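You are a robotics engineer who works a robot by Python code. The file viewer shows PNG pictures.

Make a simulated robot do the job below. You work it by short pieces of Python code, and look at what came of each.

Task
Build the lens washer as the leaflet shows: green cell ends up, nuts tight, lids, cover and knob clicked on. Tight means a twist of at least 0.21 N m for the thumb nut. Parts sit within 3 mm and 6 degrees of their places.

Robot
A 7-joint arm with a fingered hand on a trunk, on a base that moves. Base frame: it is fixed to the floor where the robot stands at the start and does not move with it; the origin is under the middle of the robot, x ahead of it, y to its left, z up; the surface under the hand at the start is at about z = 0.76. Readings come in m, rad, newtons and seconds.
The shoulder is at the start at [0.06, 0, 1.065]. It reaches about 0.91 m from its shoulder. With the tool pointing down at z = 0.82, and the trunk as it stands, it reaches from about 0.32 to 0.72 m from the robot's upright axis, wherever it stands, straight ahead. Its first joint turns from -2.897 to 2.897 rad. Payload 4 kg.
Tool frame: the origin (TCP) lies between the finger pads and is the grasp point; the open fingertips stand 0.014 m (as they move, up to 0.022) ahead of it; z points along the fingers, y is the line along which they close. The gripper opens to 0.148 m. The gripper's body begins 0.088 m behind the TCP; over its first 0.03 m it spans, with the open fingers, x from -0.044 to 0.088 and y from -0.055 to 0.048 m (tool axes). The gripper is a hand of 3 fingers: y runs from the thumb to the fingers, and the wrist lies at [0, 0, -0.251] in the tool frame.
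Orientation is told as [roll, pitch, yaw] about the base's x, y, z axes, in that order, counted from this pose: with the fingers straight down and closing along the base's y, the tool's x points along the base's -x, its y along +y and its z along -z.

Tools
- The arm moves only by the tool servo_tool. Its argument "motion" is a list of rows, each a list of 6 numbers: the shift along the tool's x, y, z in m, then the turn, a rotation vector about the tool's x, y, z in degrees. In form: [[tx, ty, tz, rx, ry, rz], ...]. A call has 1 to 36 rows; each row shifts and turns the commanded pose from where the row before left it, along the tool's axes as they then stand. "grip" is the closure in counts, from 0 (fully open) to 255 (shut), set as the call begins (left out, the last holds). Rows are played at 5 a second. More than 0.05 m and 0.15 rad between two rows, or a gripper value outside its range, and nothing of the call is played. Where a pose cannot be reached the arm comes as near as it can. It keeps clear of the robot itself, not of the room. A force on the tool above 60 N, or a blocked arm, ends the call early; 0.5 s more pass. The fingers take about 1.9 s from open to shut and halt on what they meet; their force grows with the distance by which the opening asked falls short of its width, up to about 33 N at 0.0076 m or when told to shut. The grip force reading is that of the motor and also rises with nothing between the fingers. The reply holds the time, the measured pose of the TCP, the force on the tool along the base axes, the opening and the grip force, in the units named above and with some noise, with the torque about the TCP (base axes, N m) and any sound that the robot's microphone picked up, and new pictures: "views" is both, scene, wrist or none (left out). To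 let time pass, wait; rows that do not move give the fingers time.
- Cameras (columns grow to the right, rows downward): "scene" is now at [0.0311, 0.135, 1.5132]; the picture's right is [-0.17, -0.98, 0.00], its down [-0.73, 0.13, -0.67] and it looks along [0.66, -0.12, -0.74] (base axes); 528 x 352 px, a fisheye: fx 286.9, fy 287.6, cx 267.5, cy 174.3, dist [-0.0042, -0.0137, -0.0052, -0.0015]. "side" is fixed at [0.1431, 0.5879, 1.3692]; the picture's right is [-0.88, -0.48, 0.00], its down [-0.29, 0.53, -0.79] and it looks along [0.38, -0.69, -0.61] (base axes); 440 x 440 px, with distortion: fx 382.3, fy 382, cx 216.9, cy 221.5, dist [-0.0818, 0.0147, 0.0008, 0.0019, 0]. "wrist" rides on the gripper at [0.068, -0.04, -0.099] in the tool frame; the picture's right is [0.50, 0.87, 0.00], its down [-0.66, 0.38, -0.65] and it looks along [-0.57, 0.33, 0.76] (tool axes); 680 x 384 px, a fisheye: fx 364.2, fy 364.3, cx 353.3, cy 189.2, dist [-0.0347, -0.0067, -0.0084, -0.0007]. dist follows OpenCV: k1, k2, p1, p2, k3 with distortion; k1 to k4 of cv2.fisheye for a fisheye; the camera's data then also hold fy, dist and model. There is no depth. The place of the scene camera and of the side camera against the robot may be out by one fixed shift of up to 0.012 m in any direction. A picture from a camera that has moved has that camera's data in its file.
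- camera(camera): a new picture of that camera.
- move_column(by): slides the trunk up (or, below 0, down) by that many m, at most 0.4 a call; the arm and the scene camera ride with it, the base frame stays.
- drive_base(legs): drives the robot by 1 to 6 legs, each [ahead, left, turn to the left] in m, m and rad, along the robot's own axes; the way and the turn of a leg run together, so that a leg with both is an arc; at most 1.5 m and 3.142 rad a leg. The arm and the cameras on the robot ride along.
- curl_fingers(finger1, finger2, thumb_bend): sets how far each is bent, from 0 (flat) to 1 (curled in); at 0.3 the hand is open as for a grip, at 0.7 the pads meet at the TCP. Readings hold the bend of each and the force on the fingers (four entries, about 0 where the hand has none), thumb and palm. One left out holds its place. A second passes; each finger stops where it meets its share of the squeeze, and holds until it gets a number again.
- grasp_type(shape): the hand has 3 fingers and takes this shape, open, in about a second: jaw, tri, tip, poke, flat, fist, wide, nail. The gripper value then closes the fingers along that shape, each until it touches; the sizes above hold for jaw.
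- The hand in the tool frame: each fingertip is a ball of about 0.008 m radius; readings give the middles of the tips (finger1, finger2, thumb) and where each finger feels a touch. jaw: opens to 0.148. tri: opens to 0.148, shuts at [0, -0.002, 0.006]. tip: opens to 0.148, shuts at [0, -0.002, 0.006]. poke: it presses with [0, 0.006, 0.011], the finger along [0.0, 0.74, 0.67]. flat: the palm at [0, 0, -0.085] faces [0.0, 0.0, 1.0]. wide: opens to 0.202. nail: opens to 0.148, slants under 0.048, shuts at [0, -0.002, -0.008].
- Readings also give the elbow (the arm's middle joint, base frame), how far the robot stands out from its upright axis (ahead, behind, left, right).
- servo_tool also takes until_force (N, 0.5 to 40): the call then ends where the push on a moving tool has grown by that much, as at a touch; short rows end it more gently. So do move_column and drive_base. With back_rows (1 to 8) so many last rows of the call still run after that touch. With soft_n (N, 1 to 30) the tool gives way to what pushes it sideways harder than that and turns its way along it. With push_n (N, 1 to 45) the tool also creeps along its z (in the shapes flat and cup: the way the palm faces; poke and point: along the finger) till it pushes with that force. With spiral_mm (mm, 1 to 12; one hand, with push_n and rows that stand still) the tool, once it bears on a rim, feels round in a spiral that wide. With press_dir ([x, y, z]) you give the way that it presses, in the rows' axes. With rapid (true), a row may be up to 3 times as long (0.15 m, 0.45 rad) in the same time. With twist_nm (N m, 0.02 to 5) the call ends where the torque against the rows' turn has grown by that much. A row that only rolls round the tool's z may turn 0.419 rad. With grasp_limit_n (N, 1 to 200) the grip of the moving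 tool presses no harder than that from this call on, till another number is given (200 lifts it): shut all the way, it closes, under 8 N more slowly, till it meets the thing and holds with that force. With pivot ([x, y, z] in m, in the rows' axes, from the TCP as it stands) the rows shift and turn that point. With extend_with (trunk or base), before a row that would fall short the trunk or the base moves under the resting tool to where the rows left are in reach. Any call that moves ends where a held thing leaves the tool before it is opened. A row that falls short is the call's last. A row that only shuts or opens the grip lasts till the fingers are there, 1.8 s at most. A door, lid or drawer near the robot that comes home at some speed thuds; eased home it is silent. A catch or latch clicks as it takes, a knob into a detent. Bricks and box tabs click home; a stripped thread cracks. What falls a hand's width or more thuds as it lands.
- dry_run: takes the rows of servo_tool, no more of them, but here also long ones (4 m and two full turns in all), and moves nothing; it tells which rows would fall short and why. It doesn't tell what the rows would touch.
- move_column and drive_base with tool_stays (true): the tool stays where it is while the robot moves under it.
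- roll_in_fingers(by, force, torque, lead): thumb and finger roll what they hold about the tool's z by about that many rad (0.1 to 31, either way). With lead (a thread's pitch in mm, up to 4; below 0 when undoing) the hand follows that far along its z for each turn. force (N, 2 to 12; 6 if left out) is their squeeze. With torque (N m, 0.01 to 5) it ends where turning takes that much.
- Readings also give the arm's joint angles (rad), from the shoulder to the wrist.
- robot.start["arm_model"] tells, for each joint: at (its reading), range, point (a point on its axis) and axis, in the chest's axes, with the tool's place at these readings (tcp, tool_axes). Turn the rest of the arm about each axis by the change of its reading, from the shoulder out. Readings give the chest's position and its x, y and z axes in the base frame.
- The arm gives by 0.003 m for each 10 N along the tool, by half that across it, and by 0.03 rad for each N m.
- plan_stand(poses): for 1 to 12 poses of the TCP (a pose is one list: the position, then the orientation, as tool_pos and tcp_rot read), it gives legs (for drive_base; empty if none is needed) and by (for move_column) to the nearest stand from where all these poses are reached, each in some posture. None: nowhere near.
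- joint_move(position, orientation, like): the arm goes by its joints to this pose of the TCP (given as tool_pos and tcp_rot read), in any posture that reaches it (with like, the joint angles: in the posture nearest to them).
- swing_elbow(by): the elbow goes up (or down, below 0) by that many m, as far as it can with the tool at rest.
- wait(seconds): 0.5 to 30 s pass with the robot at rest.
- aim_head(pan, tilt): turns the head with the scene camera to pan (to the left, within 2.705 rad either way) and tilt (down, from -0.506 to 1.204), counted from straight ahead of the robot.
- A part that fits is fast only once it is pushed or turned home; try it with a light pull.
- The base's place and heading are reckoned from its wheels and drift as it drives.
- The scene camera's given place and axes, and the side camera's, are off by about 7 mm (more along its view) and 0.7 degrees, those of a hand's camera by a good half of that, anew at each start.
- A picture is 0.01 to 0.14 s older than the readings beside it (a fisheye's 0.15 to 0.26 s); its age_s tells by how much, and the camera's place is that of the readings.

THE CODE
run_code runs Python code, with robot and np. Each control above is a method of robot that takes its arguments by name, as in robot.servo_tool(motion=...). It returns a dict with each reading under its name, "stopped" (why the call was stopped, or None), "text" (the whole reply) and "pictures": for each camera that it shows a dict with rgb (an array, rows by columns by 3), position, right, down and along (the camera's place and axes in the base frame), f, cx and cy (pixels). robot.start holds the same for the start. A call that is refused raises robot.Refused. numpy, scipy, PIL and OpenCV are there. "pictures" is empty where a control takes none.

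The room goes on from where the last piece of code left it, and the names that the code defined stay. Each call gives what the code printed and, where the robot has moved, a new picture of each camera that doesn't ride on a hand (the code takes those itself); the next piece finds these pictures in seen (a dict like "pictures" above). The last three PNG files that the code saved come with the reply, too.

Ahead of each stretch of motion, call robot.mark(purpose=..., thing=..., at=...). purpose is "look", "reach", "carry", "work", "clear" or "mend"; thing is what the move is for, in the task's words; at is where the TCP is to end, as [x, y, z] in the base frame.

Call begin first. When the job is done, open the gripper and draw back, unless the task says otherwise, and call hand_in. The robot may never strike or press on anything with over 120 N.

Request:
begin()

```text
The code runs in /workdir/runs/start0.
clock: 0.0
tool_pos: [0.3718, -0.1357, 1.1031]
tcp_rot: [-0.001, -0.001, 0.0]
force: [0.6, 0.1, 0.2]
torque: [-0.02, 0.01, 0.0]
gripper_width: 0.148
finger_force: 0.1
shape: jaw
bend: [0.3, 0.3, 0.3]
finger forces: [0.0, 0.0, 0.0, 0.0, 0.0, 0.0]
fingertips: [[0.0712, 0.0408, 0.0059], [-0.0718, 0.0406, 0.0064], [-0.0006, -0.0823, 0.0062]]
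joint angles: [0.065, -0.058, -0.335, 1.888, -0.019, 1.307, -1.963]
elbow: [0.0761, -0.015, 1.4027]
trunk travel left (down, up): [-0.5, 0.09]
robot x, y, heading: [-0.0007, 0.0018, -0.002]
stands out: [0.454, 0.285, 0.325, 0.261]
chest position: [0.0007, -0.0015, 1.0657]
chest axes: [[1.0, 0.0, 0.0], [0.0, 1.0, 0.0], [0.0, 0.0, 1.0]]
head pan, tilt: [-0.175, 0.834]
at 0 s; pictures: scene, side
```

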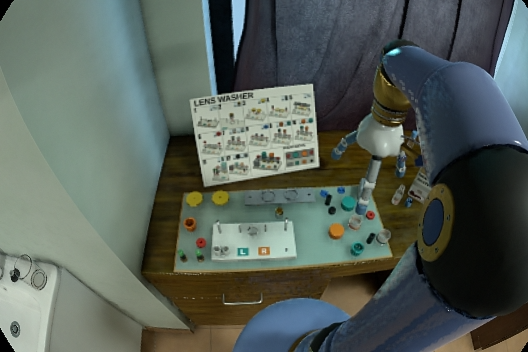

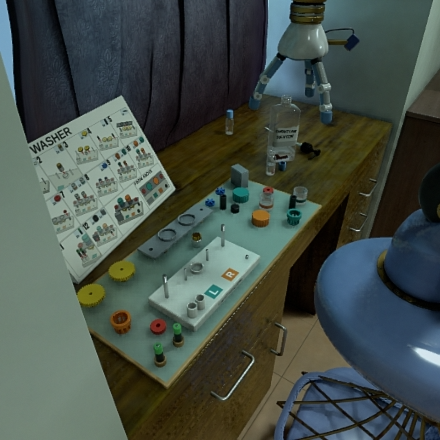

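```python
import numpy as np, cv2
from PIL import Image
print(robot.start.keys())
print(robot.start['arm_model'])
for k,v in robot.start['pictures'].items():
    print(k,{a:b for a,b in v.items() if a!='rgb'})
def up(img,box,s,name):
    x0,y0,x1,y1=box
    im=cv2.resize(img[y0:y1,x0:x1],None,fx=s,fy=s,interpolation=cv2.INTER_CUBIC)
    Image.fromarray(im).save(name)
P=robot.start['pictures']
up(P['scene']['rgb'],(160,70,420,290),5,'a.png')
up(P['side']['rgb'],(0,80,340,400),4,'b.png')
r=robot.camera(camera='wrist')
print(r['text'])
w=r['pictures']['wrist']
print({a:b for a,b in w.items() if a!='rgb'})
up(w['rgb'],(0,0,680,384),2,'c.png')
```

```text
dict_keys(['stopped', 'text', 'clock', 'tool_pos', 'tcp_rot', 'force', 'torque', 'gripper_width', 'finger_force', 'shape', 'bend', 'finger forces', 'fingertips', 'joint angles', 'elbow', 'trunk travel left (down, up)', 'robot x, y, heading', 'stands out', 'chest position', 'chest axes', 'head pan, tilt', 'pictures', 'arm_model'])
{'at': [0.06458, -0.0569, -0.33441, 1.88757, -0.0192, 1.3076, -1.96437], 'range': [[-2.86234, 2.86234], [-1.46608, 2.05949], [-2.56563, 2.56563], [0.03491, 2.56563], [-2.86234, 2.86234], [-2.00713, 2.00713], [-3.00197, 3.00197]], 'point': [[0.06, 0.0, -0.1617], [0.06, 0.0, 0.0002], [0.0543, 0.0003, 0.101], [0.0745, -0.013, 0.3382], [0.1753, -0.0556, 0.3465], [0.3714, -0.137, 0.2894], [0.3714, -0.137, 0.2194]], 'axis': [[0.0, 0.0, -1.0], [0.0645, 0.9979, 0.0], [-0.0567, 0.0036, 0.9984], [0.3879, 0.9215, 0.0187], [0.8918, -0.3702, -0.2601], [0.3834, 0.9236, 0.0001], [0.0001, 0.0001, -1.0]], 'slides': [False, False, False, False, False, False, False], 'tcp': [0.3714, -0.137, 0.0387], 'tool_axes': [[-1.0, -0.0001, -0.0001], [-0.0001, 1.0, 0.0001], [0.0001, 0.0001, -1.0]]}
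scene {'position': array([0.0311, 0.135 , 1.5132]), 'right': array([-0.1735, -0.9848,  0.    ]), 'down': array([-0.7292,  0.1284, -0.6722]), 'along': array([ 0.662 , -0.1166, -0.7404]), 'f': 286.9, 'cx': 267.5, 'cy': 174.3, 'fy': 287.6, 'dist': array([-0.0042, -0.0137, -0.0052, -0.0015]), 'model': 'fisheye', 'age_s': 0.23}
wrist {'position': array([ 0.3021, -0.1765,  1.2023]), 'right': array([-5.000e-01,  8.661e-01, -4.000e-04]), 'down': array([0.6555, 0.3787, 0.6534]), 'along': array([ 0.566 ,  0.3265, -0.757 ]), 'f': 364.2, 'cx': 353.3, 'cy': 189.2, 'fy': 364.3, 'dist': array([-0.0347, -0.0067, -0.0084, -0.0007]), 'model': 'fisheye', 'age_s': 0.215}
side {'position': array([0.1431, 0.5879, 1.3692]), 'right': array([-0.8753, -0.4835,  0.    ]), 'down': array([-0.2945,  0.5332, -0.7931]), 'along': array([ 0.3835, -0.6942, -0.6091]), 'f': 382.3, 'cx': 216.9, 'cy': 221.5, 'fy': 382.0, 'dist': array([-0.0818,  0.0147,  0.0008,  0.0019,  0.    ]), 'model': 'radial', 'age_s': 0.118}
taken
{'position': array([ 0.3021, -0.1765,  1.2023]), 'right': array([-5.000e-01,  8.661e-01, -4.000e-04]), 'down': array([0.6555, 0.3787, 0.6534]), 'along': array([ 0.566 ,  0.3265, -0.757 ]), 'f': 364.2, 'cx': 353.3, 'cy': 189.2, 'fy': 364.3, 'dist': array([-0.0347, -0.0067, -0.0084, -0.0007]), 'model': 'fisheye', 'age_s': 0.215}
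at 0 s; pictures: a.png, b.png, c.png
```

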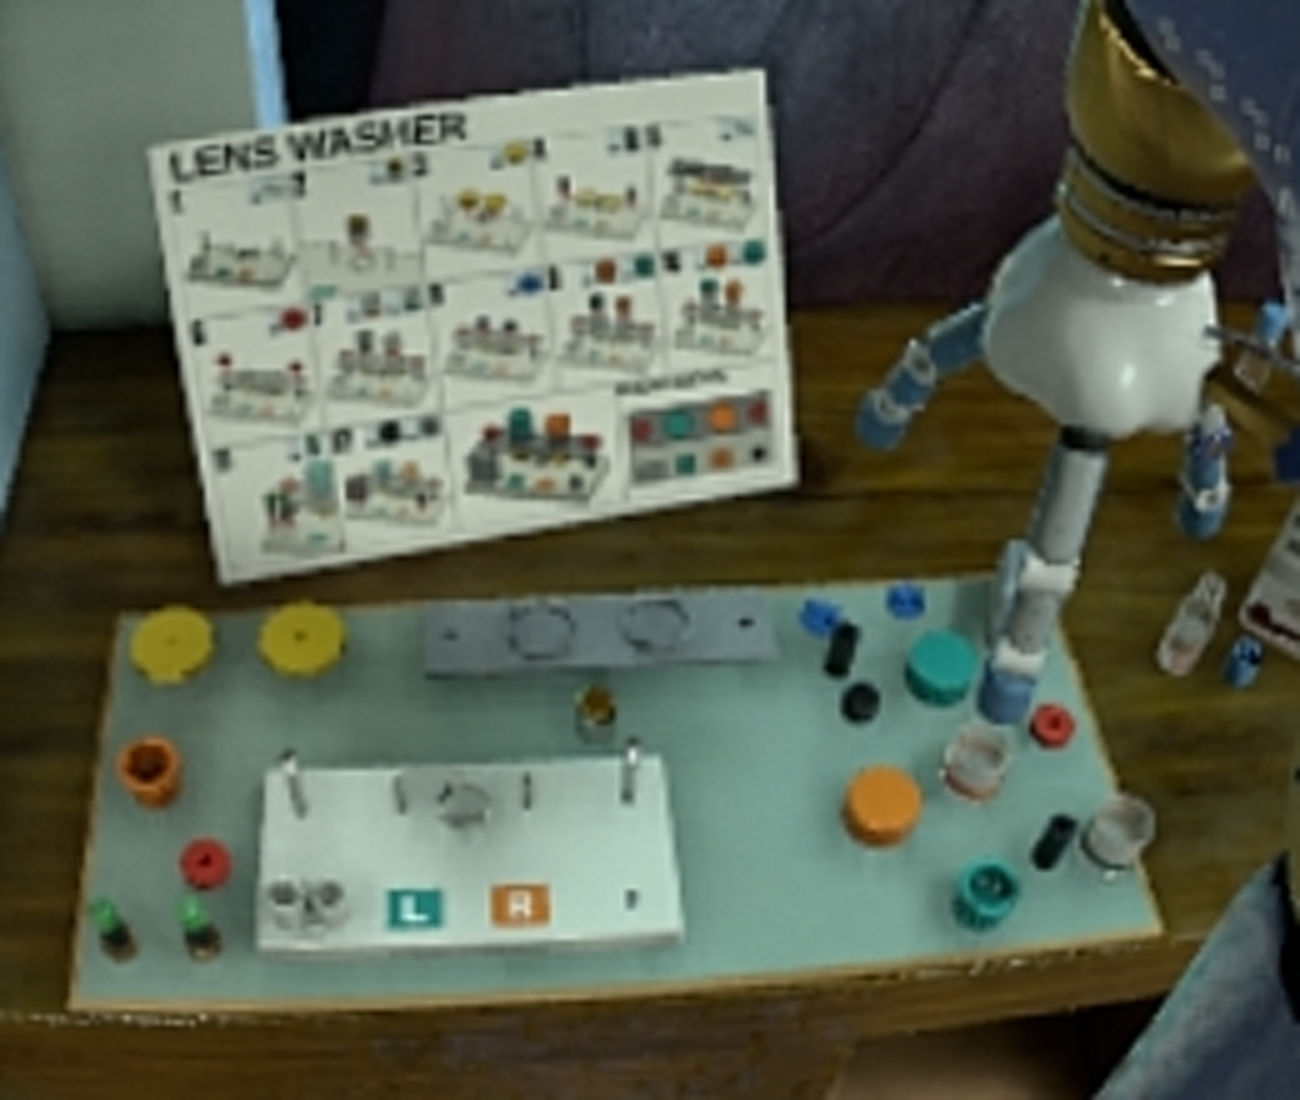

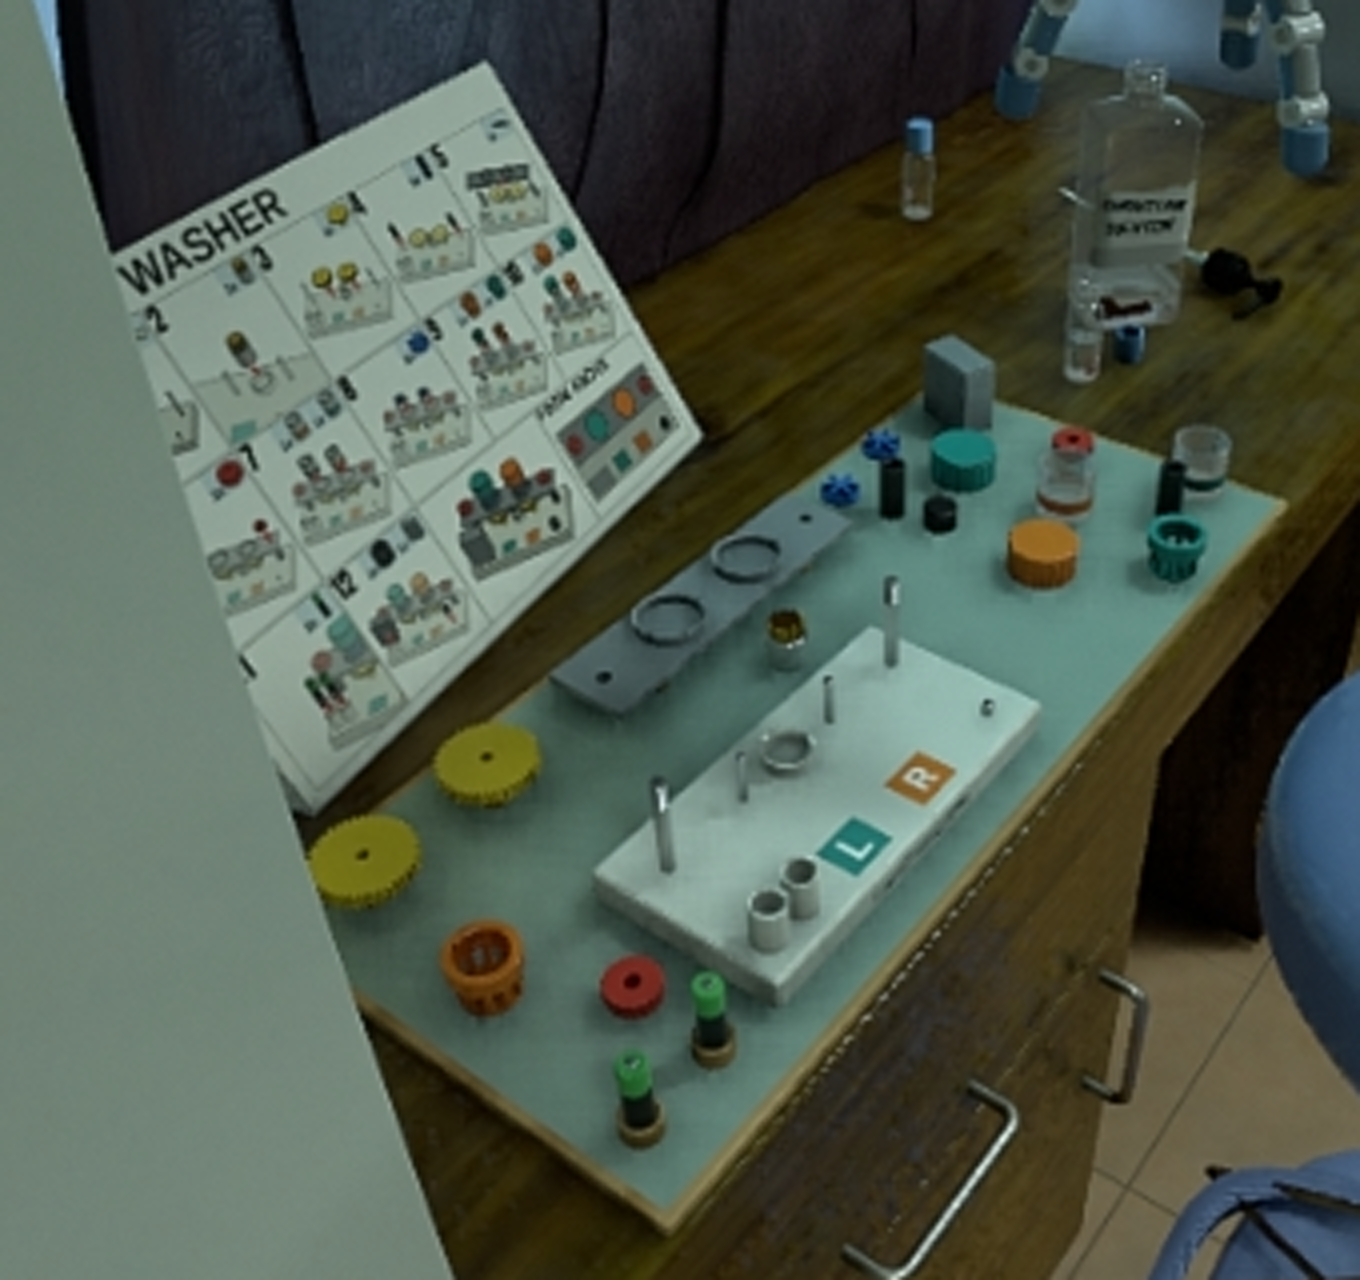

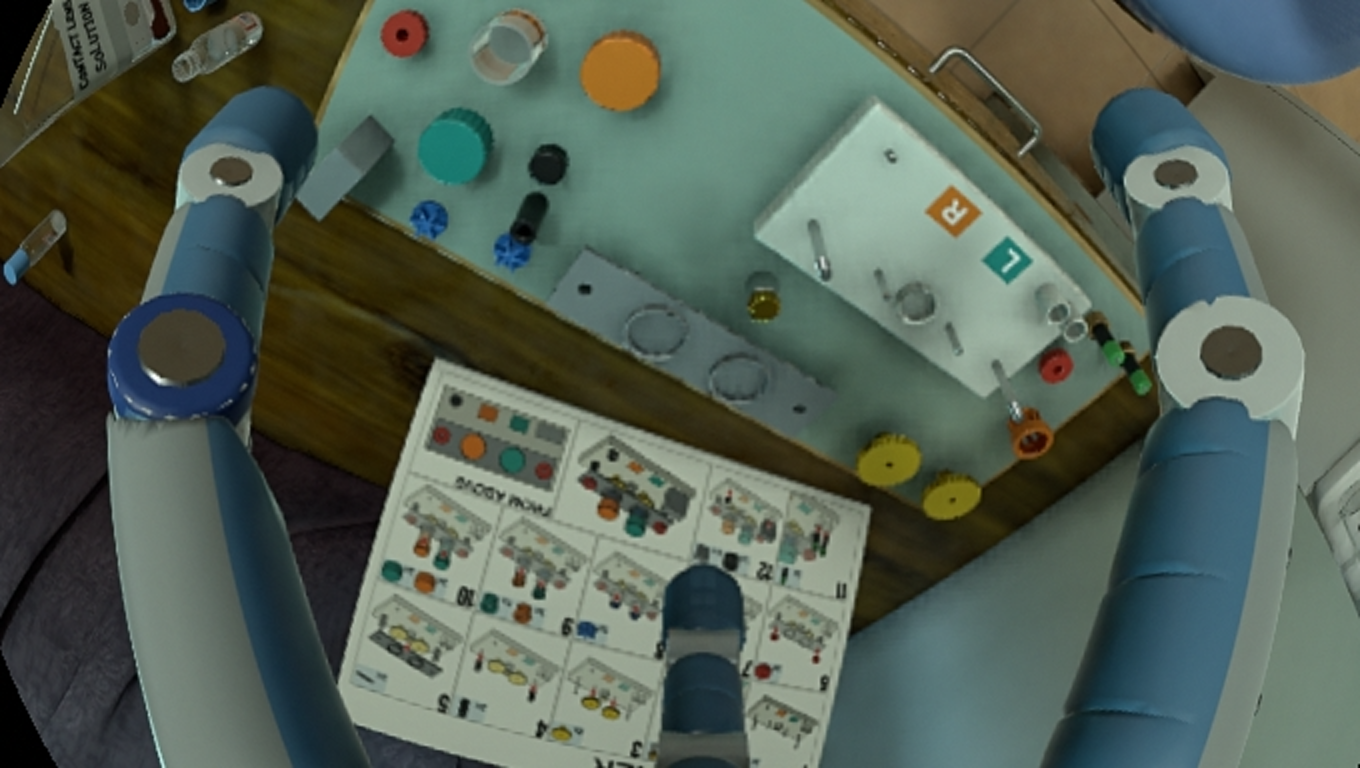

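```python
import time
from scipy.spatial.transform import Rotation as Rot
def ray(c,u,v):
    x=(u-c['cx'])/c['f']; y=(v-c['cy'])/c['fy']
    K=np.array([[c['f'],0,c['cx']],[0,c['fy'],c['cy']],[0,0,1]])
    if c['model']=='fisheye':
        td=np.hypot(x,y); k=c['dist']; t=td
        for _ in range(20):
            t=t-(t*(1+k[0]*t**2+k[1]*t**4+k[2]*t**6+k[3]*t**8)-td)/(1+3*k[0]*t**2+5*k[1]*t**4+7*k[2]*t**6+9*k[3]*t**8)
        d=np.array([x/max(td,1e-9)*np.sin(t),y/max(td,1e-9)*np.sin(t),np.cos(t)])
    else:
        p=cv2.undistortPoints(np.array([[[u,v]]],float),K,np.array(c['dist']))[0,0]
        d=np.array([p[0],p[1],1.]); d/=np.linalg.norm(d)
    return camR(c)@d
def camR(c):
    M=np.array([c['right'],c['down'],c['along']],float).T
    U,S,Vt=np.linalg.svd(M); return U@Vt
def proj(c,P):
    P=np.asarray(P,float); sh=P.shape[:-1]
    q=(P.reshape(-1,3)-c['position'])@camR(c)
    if c['model']=='fisheye':
        r=np.hypot(q[:,0],q[:,1]); t=np.arctan2(r,q[:,2]); k=c['dist']
        td=t*(1+k[0]*t**2+k[1]*t**4+k[2]*t**6+k[3]*t**8)
        x=q[:,0]/np.maximum(r,1e-12)*td; y=q[:,1]/np.maximum(r,1e-12)*td
    else:
        a=q[:,0]/q[:,2]; b=q[:,1]/q[:,2]; r2=a*a+b*b; k1,k2,p1,p2,k3=c['dist']
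        f=1+k1*r2+k2*r2**2+k3*r2**3
        x=a*f+2*p1*a*b+p2*(r2+2*a*a); y=b*f+p1*(r2+2*b*b)+2*p2*a*b
    return np.stack([x*c['f']+c['cx'],y*c['fy']+c['cy']],-1).reshape(sh+(2,))
def onz(c,u,v,z):
    d=ray(c,u,v); return c['position']+d*(z-c['position'][2])/d[2]
def tri(obs):
    A=np.zeros((3,3)); b=np.zeros(3)
    for c,u,v in obs:
        d=ray(c,u,v); M=np.eye(3)-np.outer(d,d); A+=M; b+=M@c['position']
    p=np.linalg.solve(A,b)
    return p,[np.round(proj(c,p)-[u,v],1) for c,u,v in obs]
def avgpic(cam,n=6):
    ims=[]
    for i in range(n):
        c=robot.camera(camera=cam)['pictures'][cam]; ims.append(c['rgb'].astype(np.float32))
    c=dict(c); c['rgb']=np.clip(np.mean(ims,0)+0.5,0,255).astype(np.uint8); c['f32']=np.mean(ims,0); c['sd']=np.std(ims,0).mean()
    return c
t=time.time()
S0=avgpic('scene',10); D0=avgpic('side',10); W0=avgpic('wrist',10)
print(time.time()-t,S0['sd'],D0['sd'],W0['sd'])
up(S0['rgb'],(180,75,330,195),9,'a.png')
up(D0['rgb'],(20,90,185,290),7,'b.png')
up(W0['rgb'][::-1,::-1],(230,0,520,215),5,'c.png')
```

```text
20.219032287597656 0.7352193 0.70426995 2.25743
at 0 s; pictures: a.png, b.png, c.png
```

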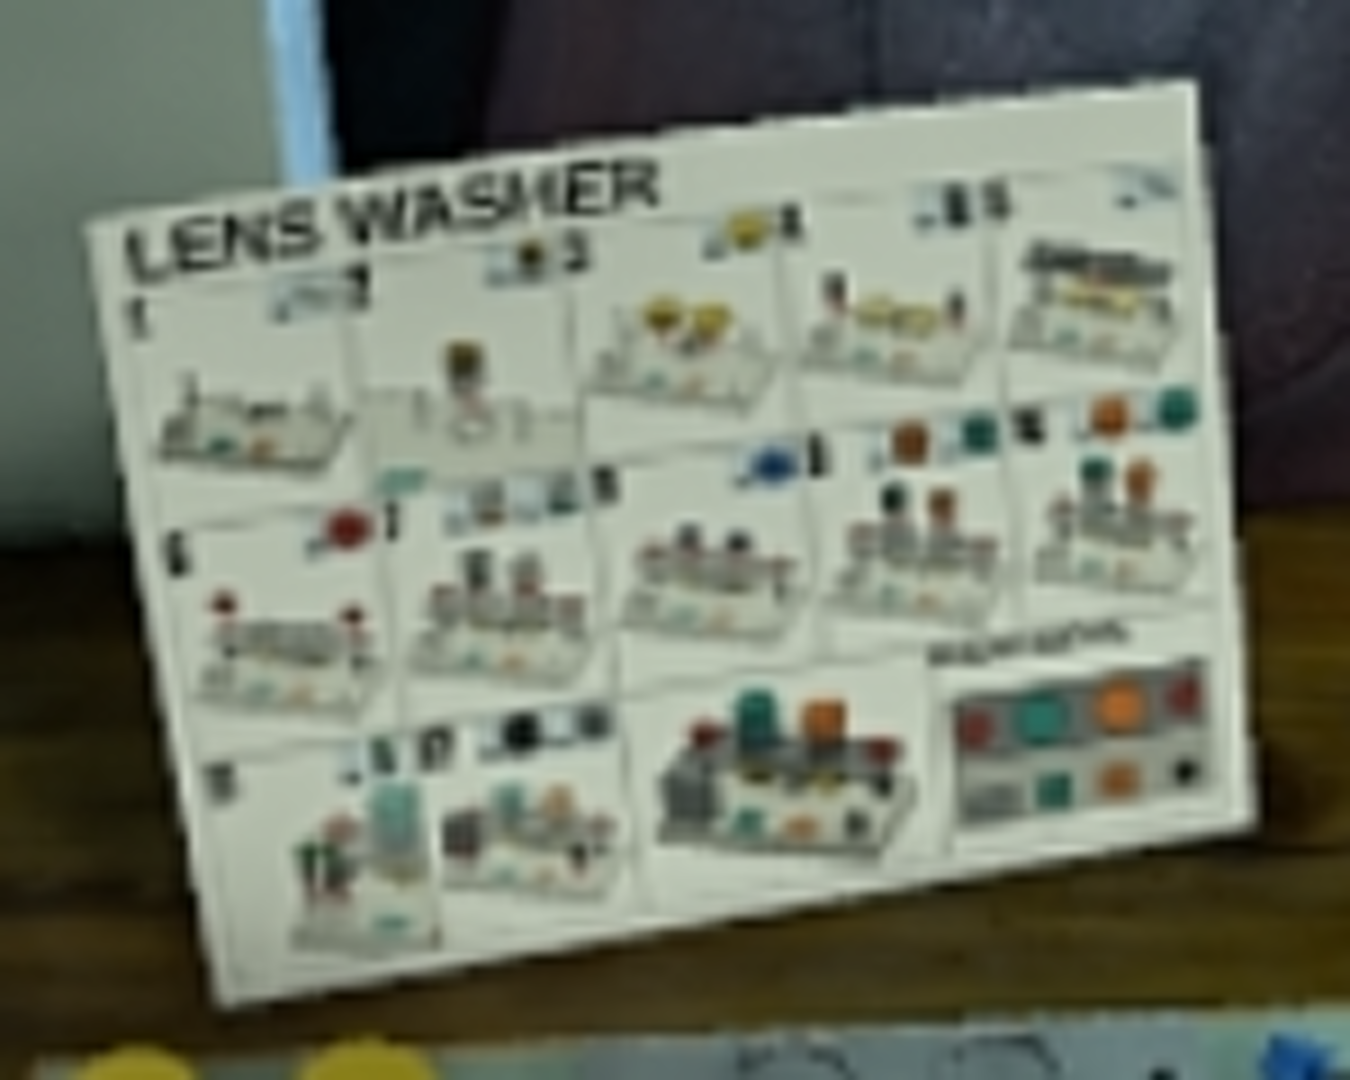

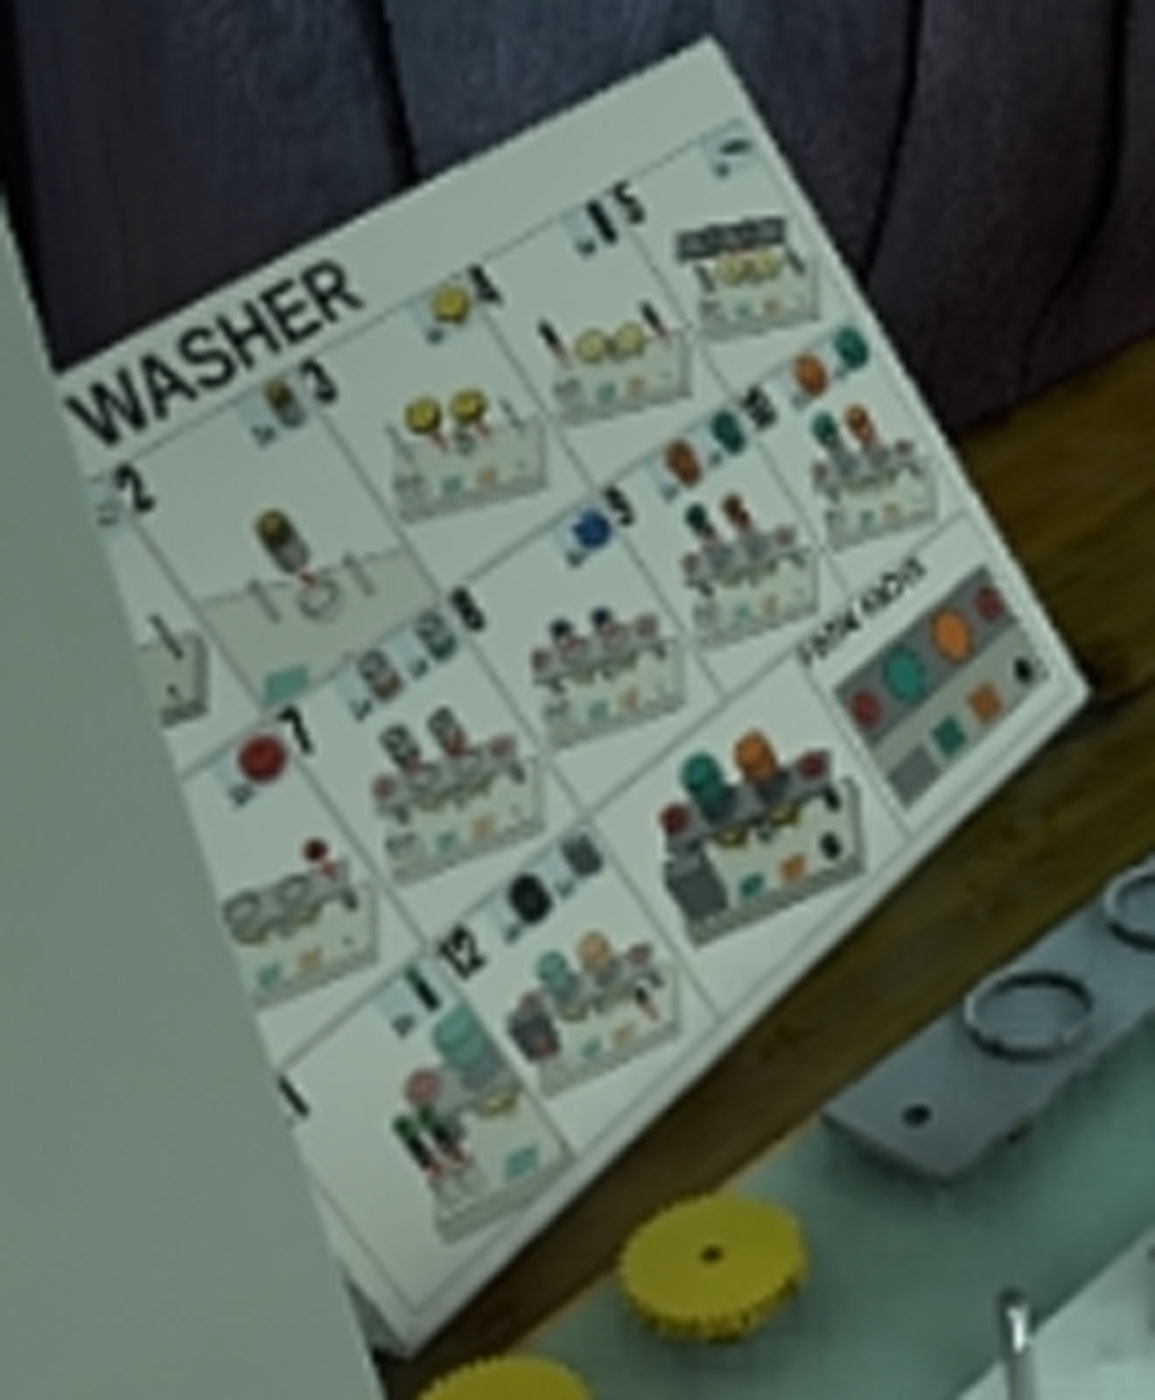

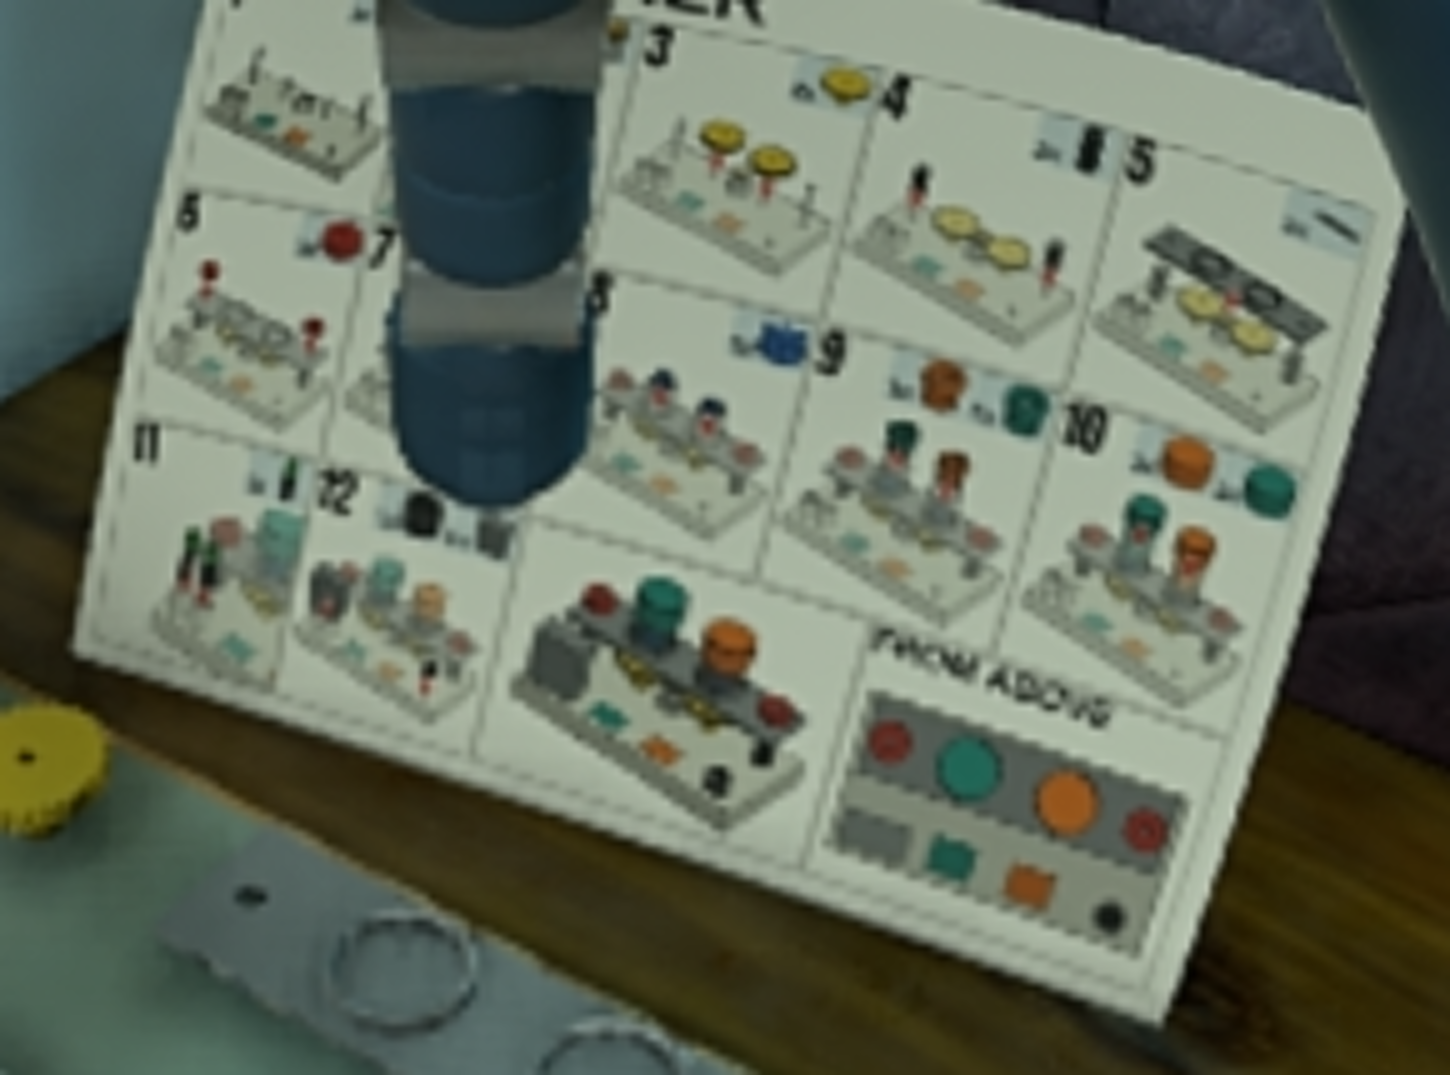

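```python
def upg(img,box,s,name,step=10,pts=None,gain=1.0):
    x0,y0,x1,y1=box
    im=cv2.resize(np.clip(img[y0:y1,x0:x1].astype(np.float32)*gain,0,255).astype(np.uint8),None,fx=s,fy=s,interpolation=cv2.INTER_CUBIC).copy()
    H,W=im.shape[:2]
    if step:
        for x in range((x0//step+1)*step,x1,step):
            X=int((x-x0+0.5)*s); cv2.line(im,(X,0),(X,8),(255,255,0),1); cv2.line(im,(X,H-8),(X,H),(255,255,0),1)
            if x%(2*step)==0: cv2.putText(im,str(x),(X-14,22),cv2.FONT_HERSHEY_SIMPLEX,0.45,(255,255,0),1)
        for y in range((y0//step+1)*step,y1,step):
            Y=int((y-y0+0.5)*s); cv2.line(im,(0,Y),(8,Y),(255,255,0),1); cv2.line(im,(W-8,Y),(W,Y),(255,255,0),1)
            if y%(2*step)==0: cv2.putText(im,str(y),(10,Y+4),cv2.FONT_HERSHEY_SIMPLEX,0.45,(255,255,0),1)
    if pts is not None:
        for p in np.asarray(pts).reshape(-1,2):
            if np.all(np.isfinite(p)) and np.abs(p).max()<5000:
                cv2.circle(im,(int(round((p[0]-x0+0.5)*s-0.5)),int(round((p[1]-y0+0.5)*s-0.5))),1,(255,0,255),-1)
    if name: Image.fromarray(im).save(name)
    return im
upg(S0['f32'],(170,175,400,280),6,'a.png',gain=1.2)
upg(D0['f32'],(70,155,330,390),6,'b.png',gain=1.4)
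upg(W0['f32'],(140,0,590,270),3,'c.png',gain=1.3)
```

```text
at 0 s; pictures: a.png, b.png, c.png
```

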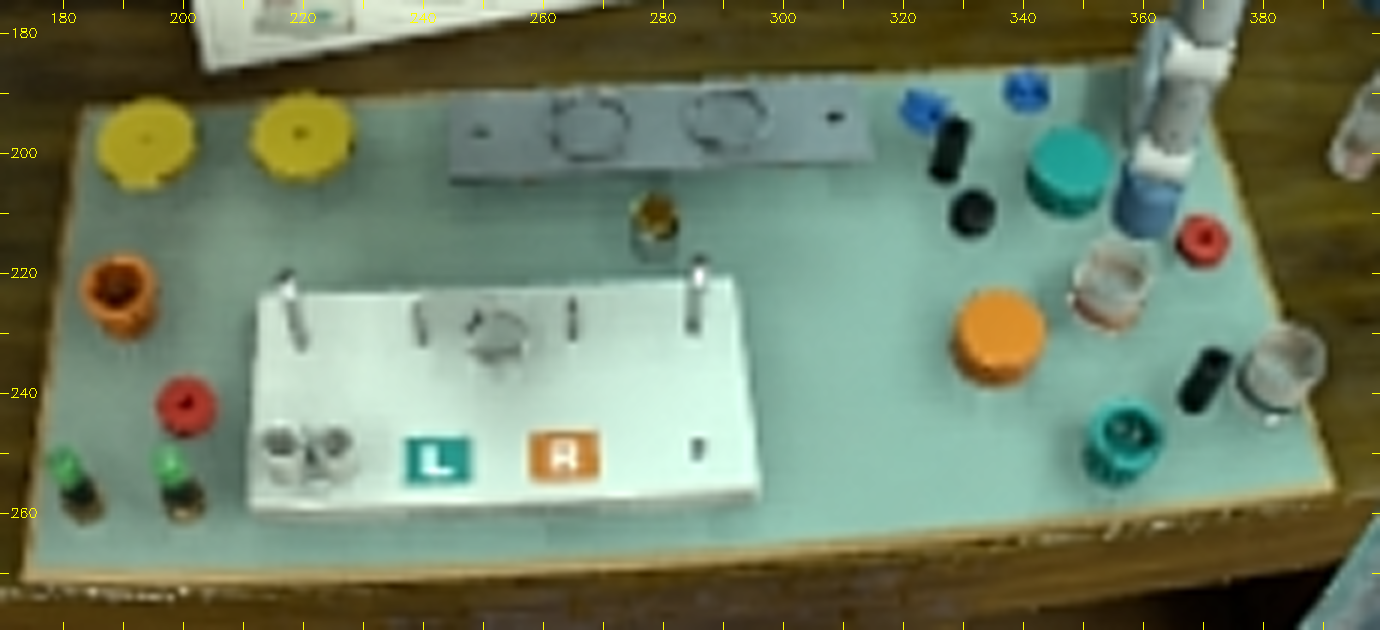

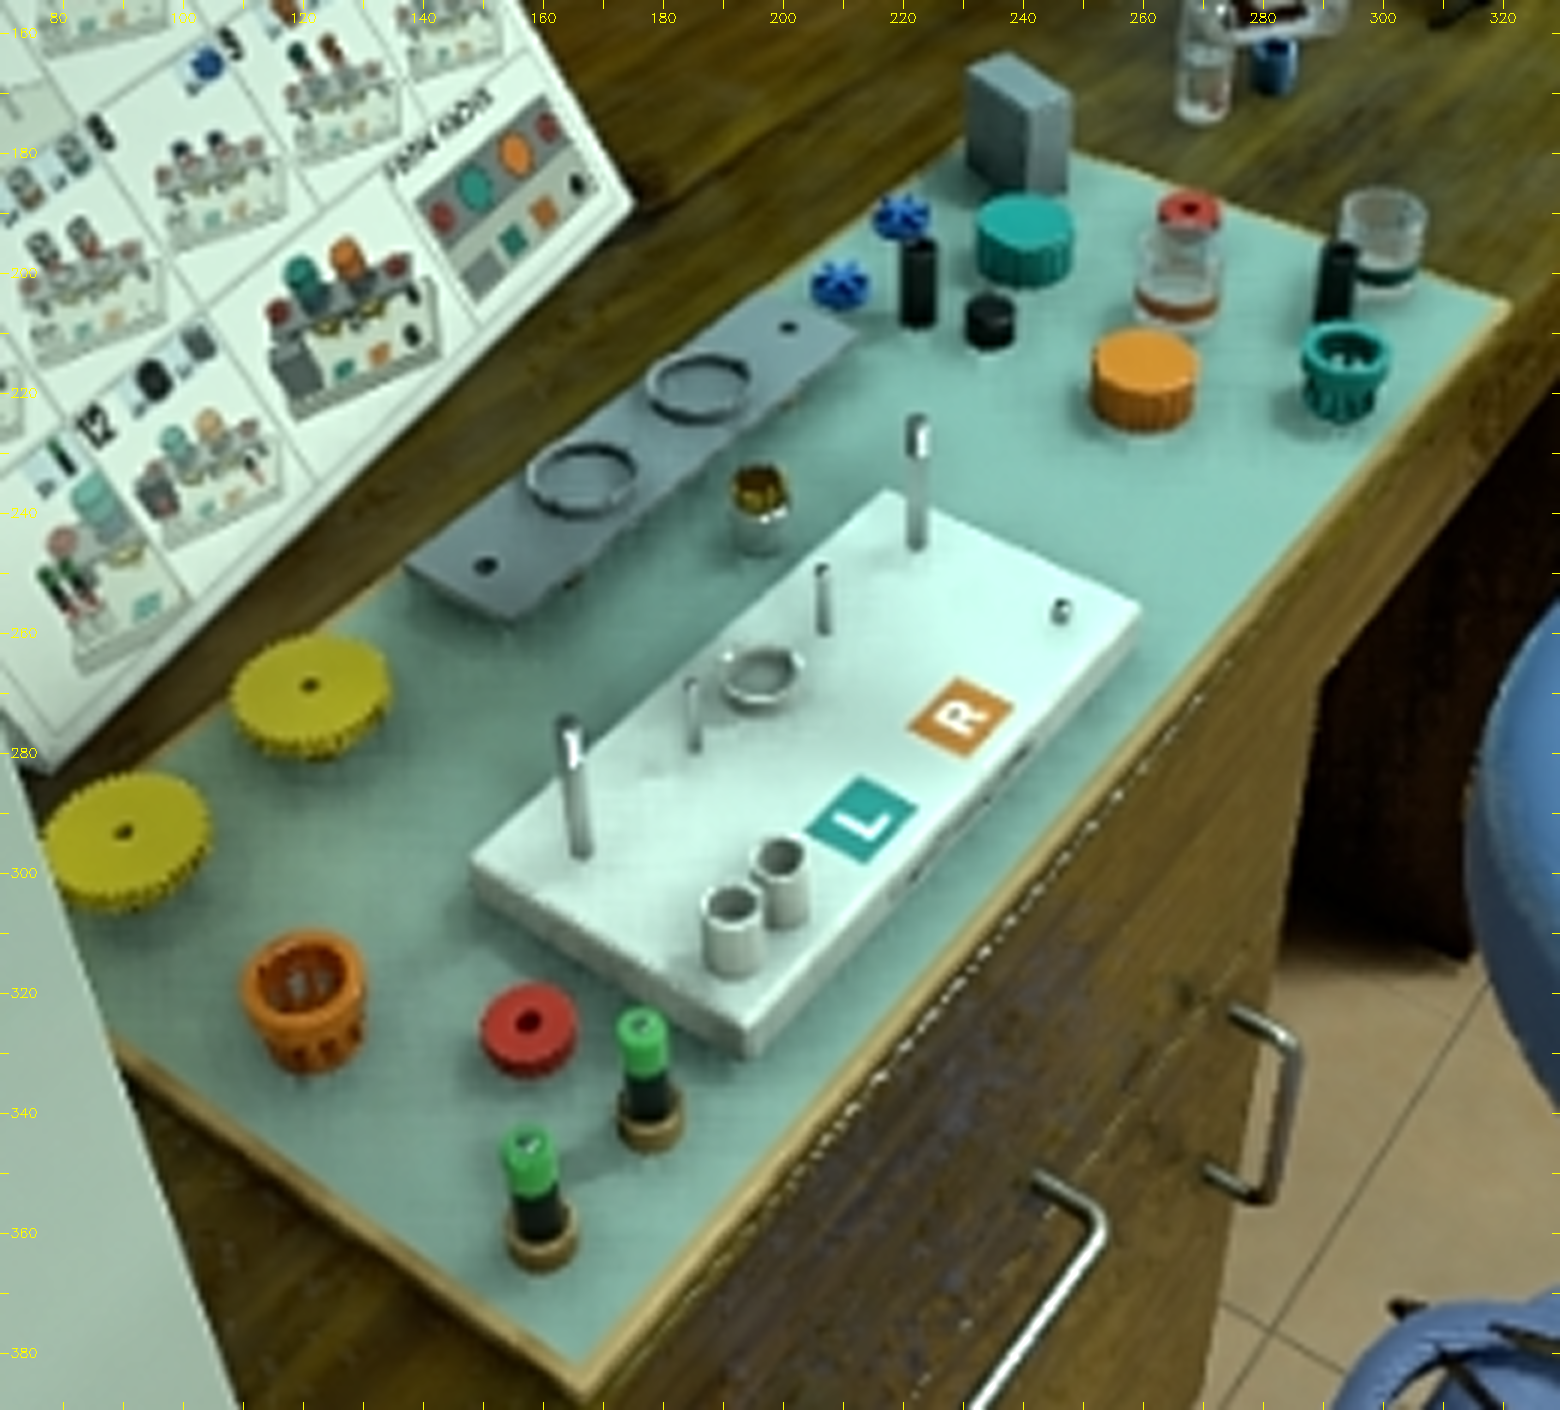

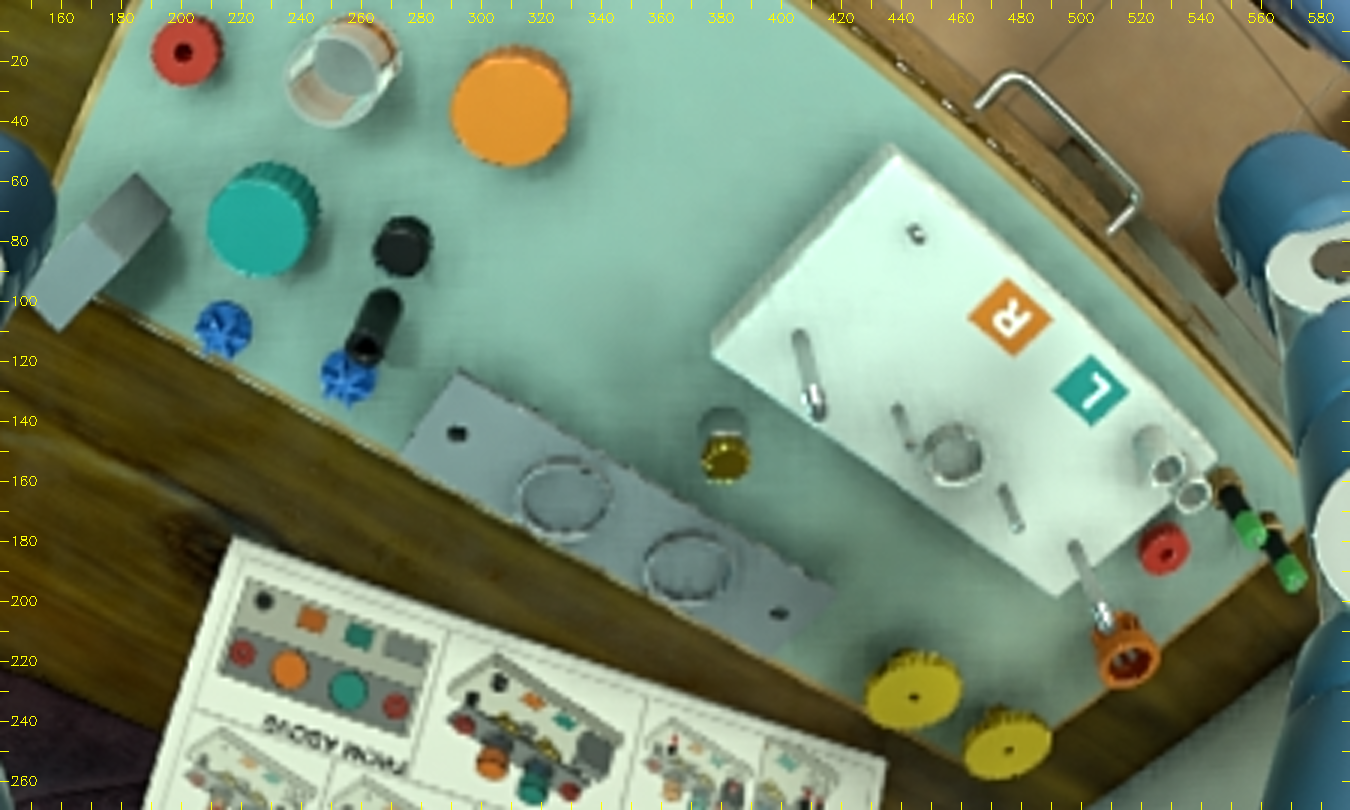

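```python
def z2p(X,Y,box,s): return (box[0]+(X+0.5)/s-0.5, box[1]+(Y+0.5)/s-0.5)
raw={
'gearA':[(146,139),(124,831),(1008,750)],
'gearB':[(300,133),(310,685),(914,696)],
'deckhL':[(480,132),(486,566),(779,613)],
'deckhR':[(835,117),(789,327),(458,433)],
'ringL':[(590,125),(582,478),(687,570)],
'ringR':[(728,119),(699,385),(563,499)],
'motor':[(657,210),(760,483),(726,461)],
'postLt':[(286,276),(568,722),(1106,622)],
'postLb':[(301,346),(582,853),(1074,546)],
'postRt':[(701,262),(918,420),(817,412)],
'postRb':[(692,330),(917,546),(799,335)],
'L':[(438,461),(861,820),(1091,391)],
'R':[(564,456),(961,717),(1011,317)],
'nutL':[(185,402),(528,1021),(1166,553)],
'nutR':[(1205,237),(1190,208),(183,52)],
'cellA':[(64,460),(527,1143),(1294,581)],
'cellB':[(169,459),(641,1025),(1253,537)],
'pin':[(699,443),(1062,604),(919,237)],
'lidO':[(1001,326),(1146,360),(510,111)],
'lidT':[(1072,161),(1025,222),(259,226)],
'cBL':[(259,295),(470,859),(1058,596)],
'cBR':[(735,277),(888,489),(712,355)],
'cFR':[(760,489),(1141,605),(895,148)],
'cFL':[(248,506),(750,1022),(1218,459)],
'tubeA':[(281,441),(733,903),(1192,495)],
'tubeB':[(336,440),(780,856),(1167,469)],
'axLt':[(419,307),(691,682),(1018,526)],
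'axRt':[(573,303),(822,568),(912,446)],
'seat':[(497,333),(762,671),(955,457)],
'baskO':[(118,283),(305,979),(1129,663)],
'baskT':[(1127,430),(1346,349),None],
'knob':[(974,208),(991,309),(402,251)],
'spA':[(957,126),(919,246),(366,347)],
'spB':[(1216,357),(1340,250),None],
'impA':[(925,107),(840,281),(348,379)],
'impB':[(1027,87),(902,213),(223,331)],
'cupO':[(1115,270),(1181,245),(331,78)],
'cupT':[(1289,355),(1384,212),None],
'cover':[None,(1018,85),(72,276)],
}
boxes=[((170,175),6),((70,155),6),((140,0),3)]
cams0=[S0,D0,W0]
OBS={k:[(i,)+z2p(*p,*boxes[i]) for i,p in enumerate(v) if p] for k,v in raw.items()}
from scipy.optimize import least_squares
def adj(c,x):
    c=dict(c); Rm=Rot.from_rotvec(x[3:]).as_matrix()@camR(c)
    c['position']=c['position']+x[:3]; c['right'],c['down'],c['along']=Rm.T; return c
names=list(OBS)
p0=np.array([tri([(cams0[i],u,v) for i,u,v in OBS[k]])[0] for k in names])
def res(x):
    cs=[adj(c,x[6*i:6*i+6]) for i,c in enumerate(cams0)]
    P=x[18:].reshape(-1,3); r=[]
    for k,p in zip(names,P):
        for i,u,v in OBS[k]: r+=list((proj(cs[i],p)-[u,v])/0.4)
    for i,(sp,sr) in enumerate([(0.007,0.008),(0.007,0.008),(0.003,0.005)]):
        r+=list(x[6*i:6*i+3]/sp)+list(x[6*i+3:6*i+6]/sr)
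    return np.array(r)
sol=least_squares(res,np.r_[np.zeros(18),p0.ravel()],loss='soft_l1',x_scale=0.01)
print(np.round(sol.x[:18].reshape(3,6),4), np.sqrt(np.mean(sol.fun**2)))
PT=dict(zip(names,sol.x[18:].reshape(-1,3)))
cs=[adj(c,sol.x[6*i:6*i+6]) for i,c in enumerate(cams0)]
for k in names: print(k,np.round(PT[k],4),[np.round(proj(cs[i],PT[k])-[u,v],1).tolist() for i,u,v in OBS[k]])
```

```text
[[ 0.0015 -0.0052  0.0068 -0.0093 -0.0006  0.0007]
 [ 0.001  -0.0001  0.002  -0.0032 -0.0035  0.0031]
 [-0.0005  0.0008 -0.0014  0.0014  0.0003 -0.0014]] 0.4548213279303499
gearA [0.6169 0.2619 0.7998] [[-0.1, 0.0], [0.0, 0.0], [-0.0, 0.0]]
gearB [0.6079 0.1769 0.7994] [[0.3, 0.1], [0.0, 0.1], [0.0, 0.2]]
deckhL [0.6031 0.0818 0.7855] [[0.0, 0.4], [-0.1, -0.1], [-0.0, 0.0]]
deckhR [ 0.5819 -0.1107  0.7866] [[-0.1, -0.1], [-0.1, -0.2], [0.0, -0.2]]
ringL [0.599  0.0225 0.7888] [[-0.1, -0.4], [-0.1, -0.1], [0.1, -0.2]]
ringR [ 0.59   -0.0518  0.7895] [[-0.1, -0.5], [0.2, 0.1], [-0.0, -0.1]]
motor [ 5.285e-01 -3.000e-04  7.978e-01] [[0.1, 0.3], [-0.1, -0.1], [-0.0, 0.0]]
postLt [0.4833 0.1859 0.85  ] [[0.4, 0.2], [0.1, 0.2], [-0.0, 0.4]]
postLb [0.483  0.1878 0.7909] [[-0.1, -0.4], [-0.1, -0.0], [0.1, -0.2]]
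postRt [ 0.4612 -0.0056  0.8508] [[0.1, -0.2], [-0.2, -0.0], [0.1, -0.1]]
postRb [ 0.4609 -0.0052  0.7894] [[0.2, -0.0], [-0.2, -0.0], [0.1, -0.0]]
L [0.4095 0.1289 0.7901] [[-0.2, -0.2], [-0.1, -0.1], [0.0, -0.2]]
R [0.4022 0.0694 0.7903] [[-0.0, -0.1], [0.0, 0.0], [0.0, -0.0]]
nutL [0.4619 0.2483 0.783 ] [[0.0, 0.1], [0.1, 0.1], [-0.1, 0.2]]
nutR [ 0.4681 -0.2929  0.782 ] [[-0.1, -0.2], [-0.1, -0.0], [0.0, -0.1]]
cellA [0.419  0.3027 0.8173] [[-0.2, -0.3], [0.0, -0.0], [0.0, -0.2]]
cellB [0.4137 0.2524 0.8167] [[-0.1, -0.2], [0.1, 0.0], [-0.0, -0.0]]
pin [0.393 0.007 0.799] [[-0.0, 0.2], [-0.0, -0.1], [-0.0, 0.0]]
lidO [ 0.432  -0.1582  0.7912] [[-0.0, 0.1], [-0.1, -0.1], [-0.0, -0.0]]
lidT [ 0.5246 -0.2312  0.7905] [[0.0, 0.2], [0.3, 0.1], [-0.1, 0.2]]
cBL [0.5149 0.2071 0.7891] [[-0.1, 0.3], [0.1, 0.0], [-0.1, 0.1]]
cBR [ 0.4887 -0.032   0.7885] [[-0.3, -0.1], [-0.2, -0.3], [0.0, -0.3]]
cFR [ 0.3696 -0.0193  0.7869] [[0.3, 0.1], [1.0, 0.3], [-0.1, 0.5]]
cFL [0.3982 0.2193 0.7906] [[0.2, -0.3], [-0.2, 0.0], [0.2, -0.2]]
tubeA [0.4155 0.199  0.816 ] [[0.1, 0.2], [-0.1, -0.1], [0.0, 0.0]]
tubeB [0.4125 0.1748 0.8158] [[-0.4, 0.3], [0.1, -0.1], [-0.1, 0.1]]
axLt [0.4761 0.1272 0.8214] [[-0.0, 0.1], [0.3, 0.2], [-0.1, 0.2]]
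axRt [0.4673 0.0544 0.8213] [[-0.1, -0.1], [0.0, -0.0], [-0.0, -0.1]]
seat [0.4717 0.0905 0.7977] [[0.1, -0.4], [0.0, 0.2], [0.1, -0.0]]
baskO [0.5255 0.2781 0.7976] [[0.0, 0.5], [-0.2, -0.2], [0.0, -0.1]]
baskT [ 0.358  -0.2005  0.7963] [[0.0, 0.3], [-0.2, -0.1]]
knob [ 0.5116 -0.1704  0.7827] [[-0.1, -0.2], [0.2, 0.1], [-0.0, 0.0]]
spA [ 0.547  -0.1668  0.8079] [[-0.2, 0.3], [0.0, -0.1], [-0.1, 0.0]]
spB [ 0.3821 -0.2563  0.8069] [[0.0, 0.1], [-0.1, -0.1]]
impA [ 0.5879 -0.1673  0.7745] [[-0.0, 0.1], [0.2, 0.1], [-0.1, 0.1]]
impB [ 0.5909 -0.2314  0.7751] [[0.1, 0.1], [0.0, 0.1], [-0.0, 0.1]]
cupO [ 0.4454 -0.226   0.8054] [[0.8, -0.5], [0.1, 0.4], [0.1, 0.1]]
cupT [ 0.375  -0.2965  0.8064] [[-0.0, -0.1], [0.1, 0.1]]
cover [ 0.5644 -0.2984  0.8205] [[-0.2, -0.2], [0.0, -0.1]]
at 0 s; pictures: none, as the robot has not moved
```

```python
S1,D1,W1=cs
for nm,a,b in [('TR',(1195,80),(710,37)),('BR',(1255,825),(1090,692)),('BL',(220,1008),(405,1358))]:
    print(nm,tri([(S1,)+z2p(*a,(180,75),9),(D1,)+z2p(*b,(20,90),7)]))
for uv in [(168,135),(143,270),(152,200)]: print('desk left',onz(S1,*uv,0.76))
# mat corners
for a,b in [((22,580),(583,1398)),((1335,487),(1512,305))]:
    print(tri([(S1,)+z2p(*a,(170,175),6),(D1,)+z2p(*b,(70,155),6)]))
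upg(D0['f32'],(230,0,380,180),7,'a.png',gain=1.5)
upg(S0['f32'],(310,60,460,230),7,'b.png',gain=1.3)
upg(W0['f32'],(0,0,680,384),2,'c.png',gain=1.3,step=20)
```

```text
TR (array([ 0.87230254, -0.18121644,  1.02547163]), [array([0., 0.]), array([-0., -0.])])
BR (array([ 0.72048451, -0.19228061,  0.7627933 ]), [array([-0. , -0.1]), array([0.1, 0.1])])
BL (array([0.69460879, 0.23253412, 0.75948571]), [array([-0. , -0.1]), array([0.1, 0.1])])
desk left [1.00983144 0.3865971  0.76      ]
desk left [0.39619929 0.43530226 0.76      ]
desk left [0.66118858 0.42146295 0.76      ]
(array([0.38175495, 0.33725279, 0.76564497]), [array([0. , 0.1]), array([-0.2, -0.2])])
(array([ 0.31387413, -0.31567351,  0.76400854]), [array([0. , 0.1]), array([-0.1, -0.1])])
at 0 s; pictures: a.png, b.png, c.png
```

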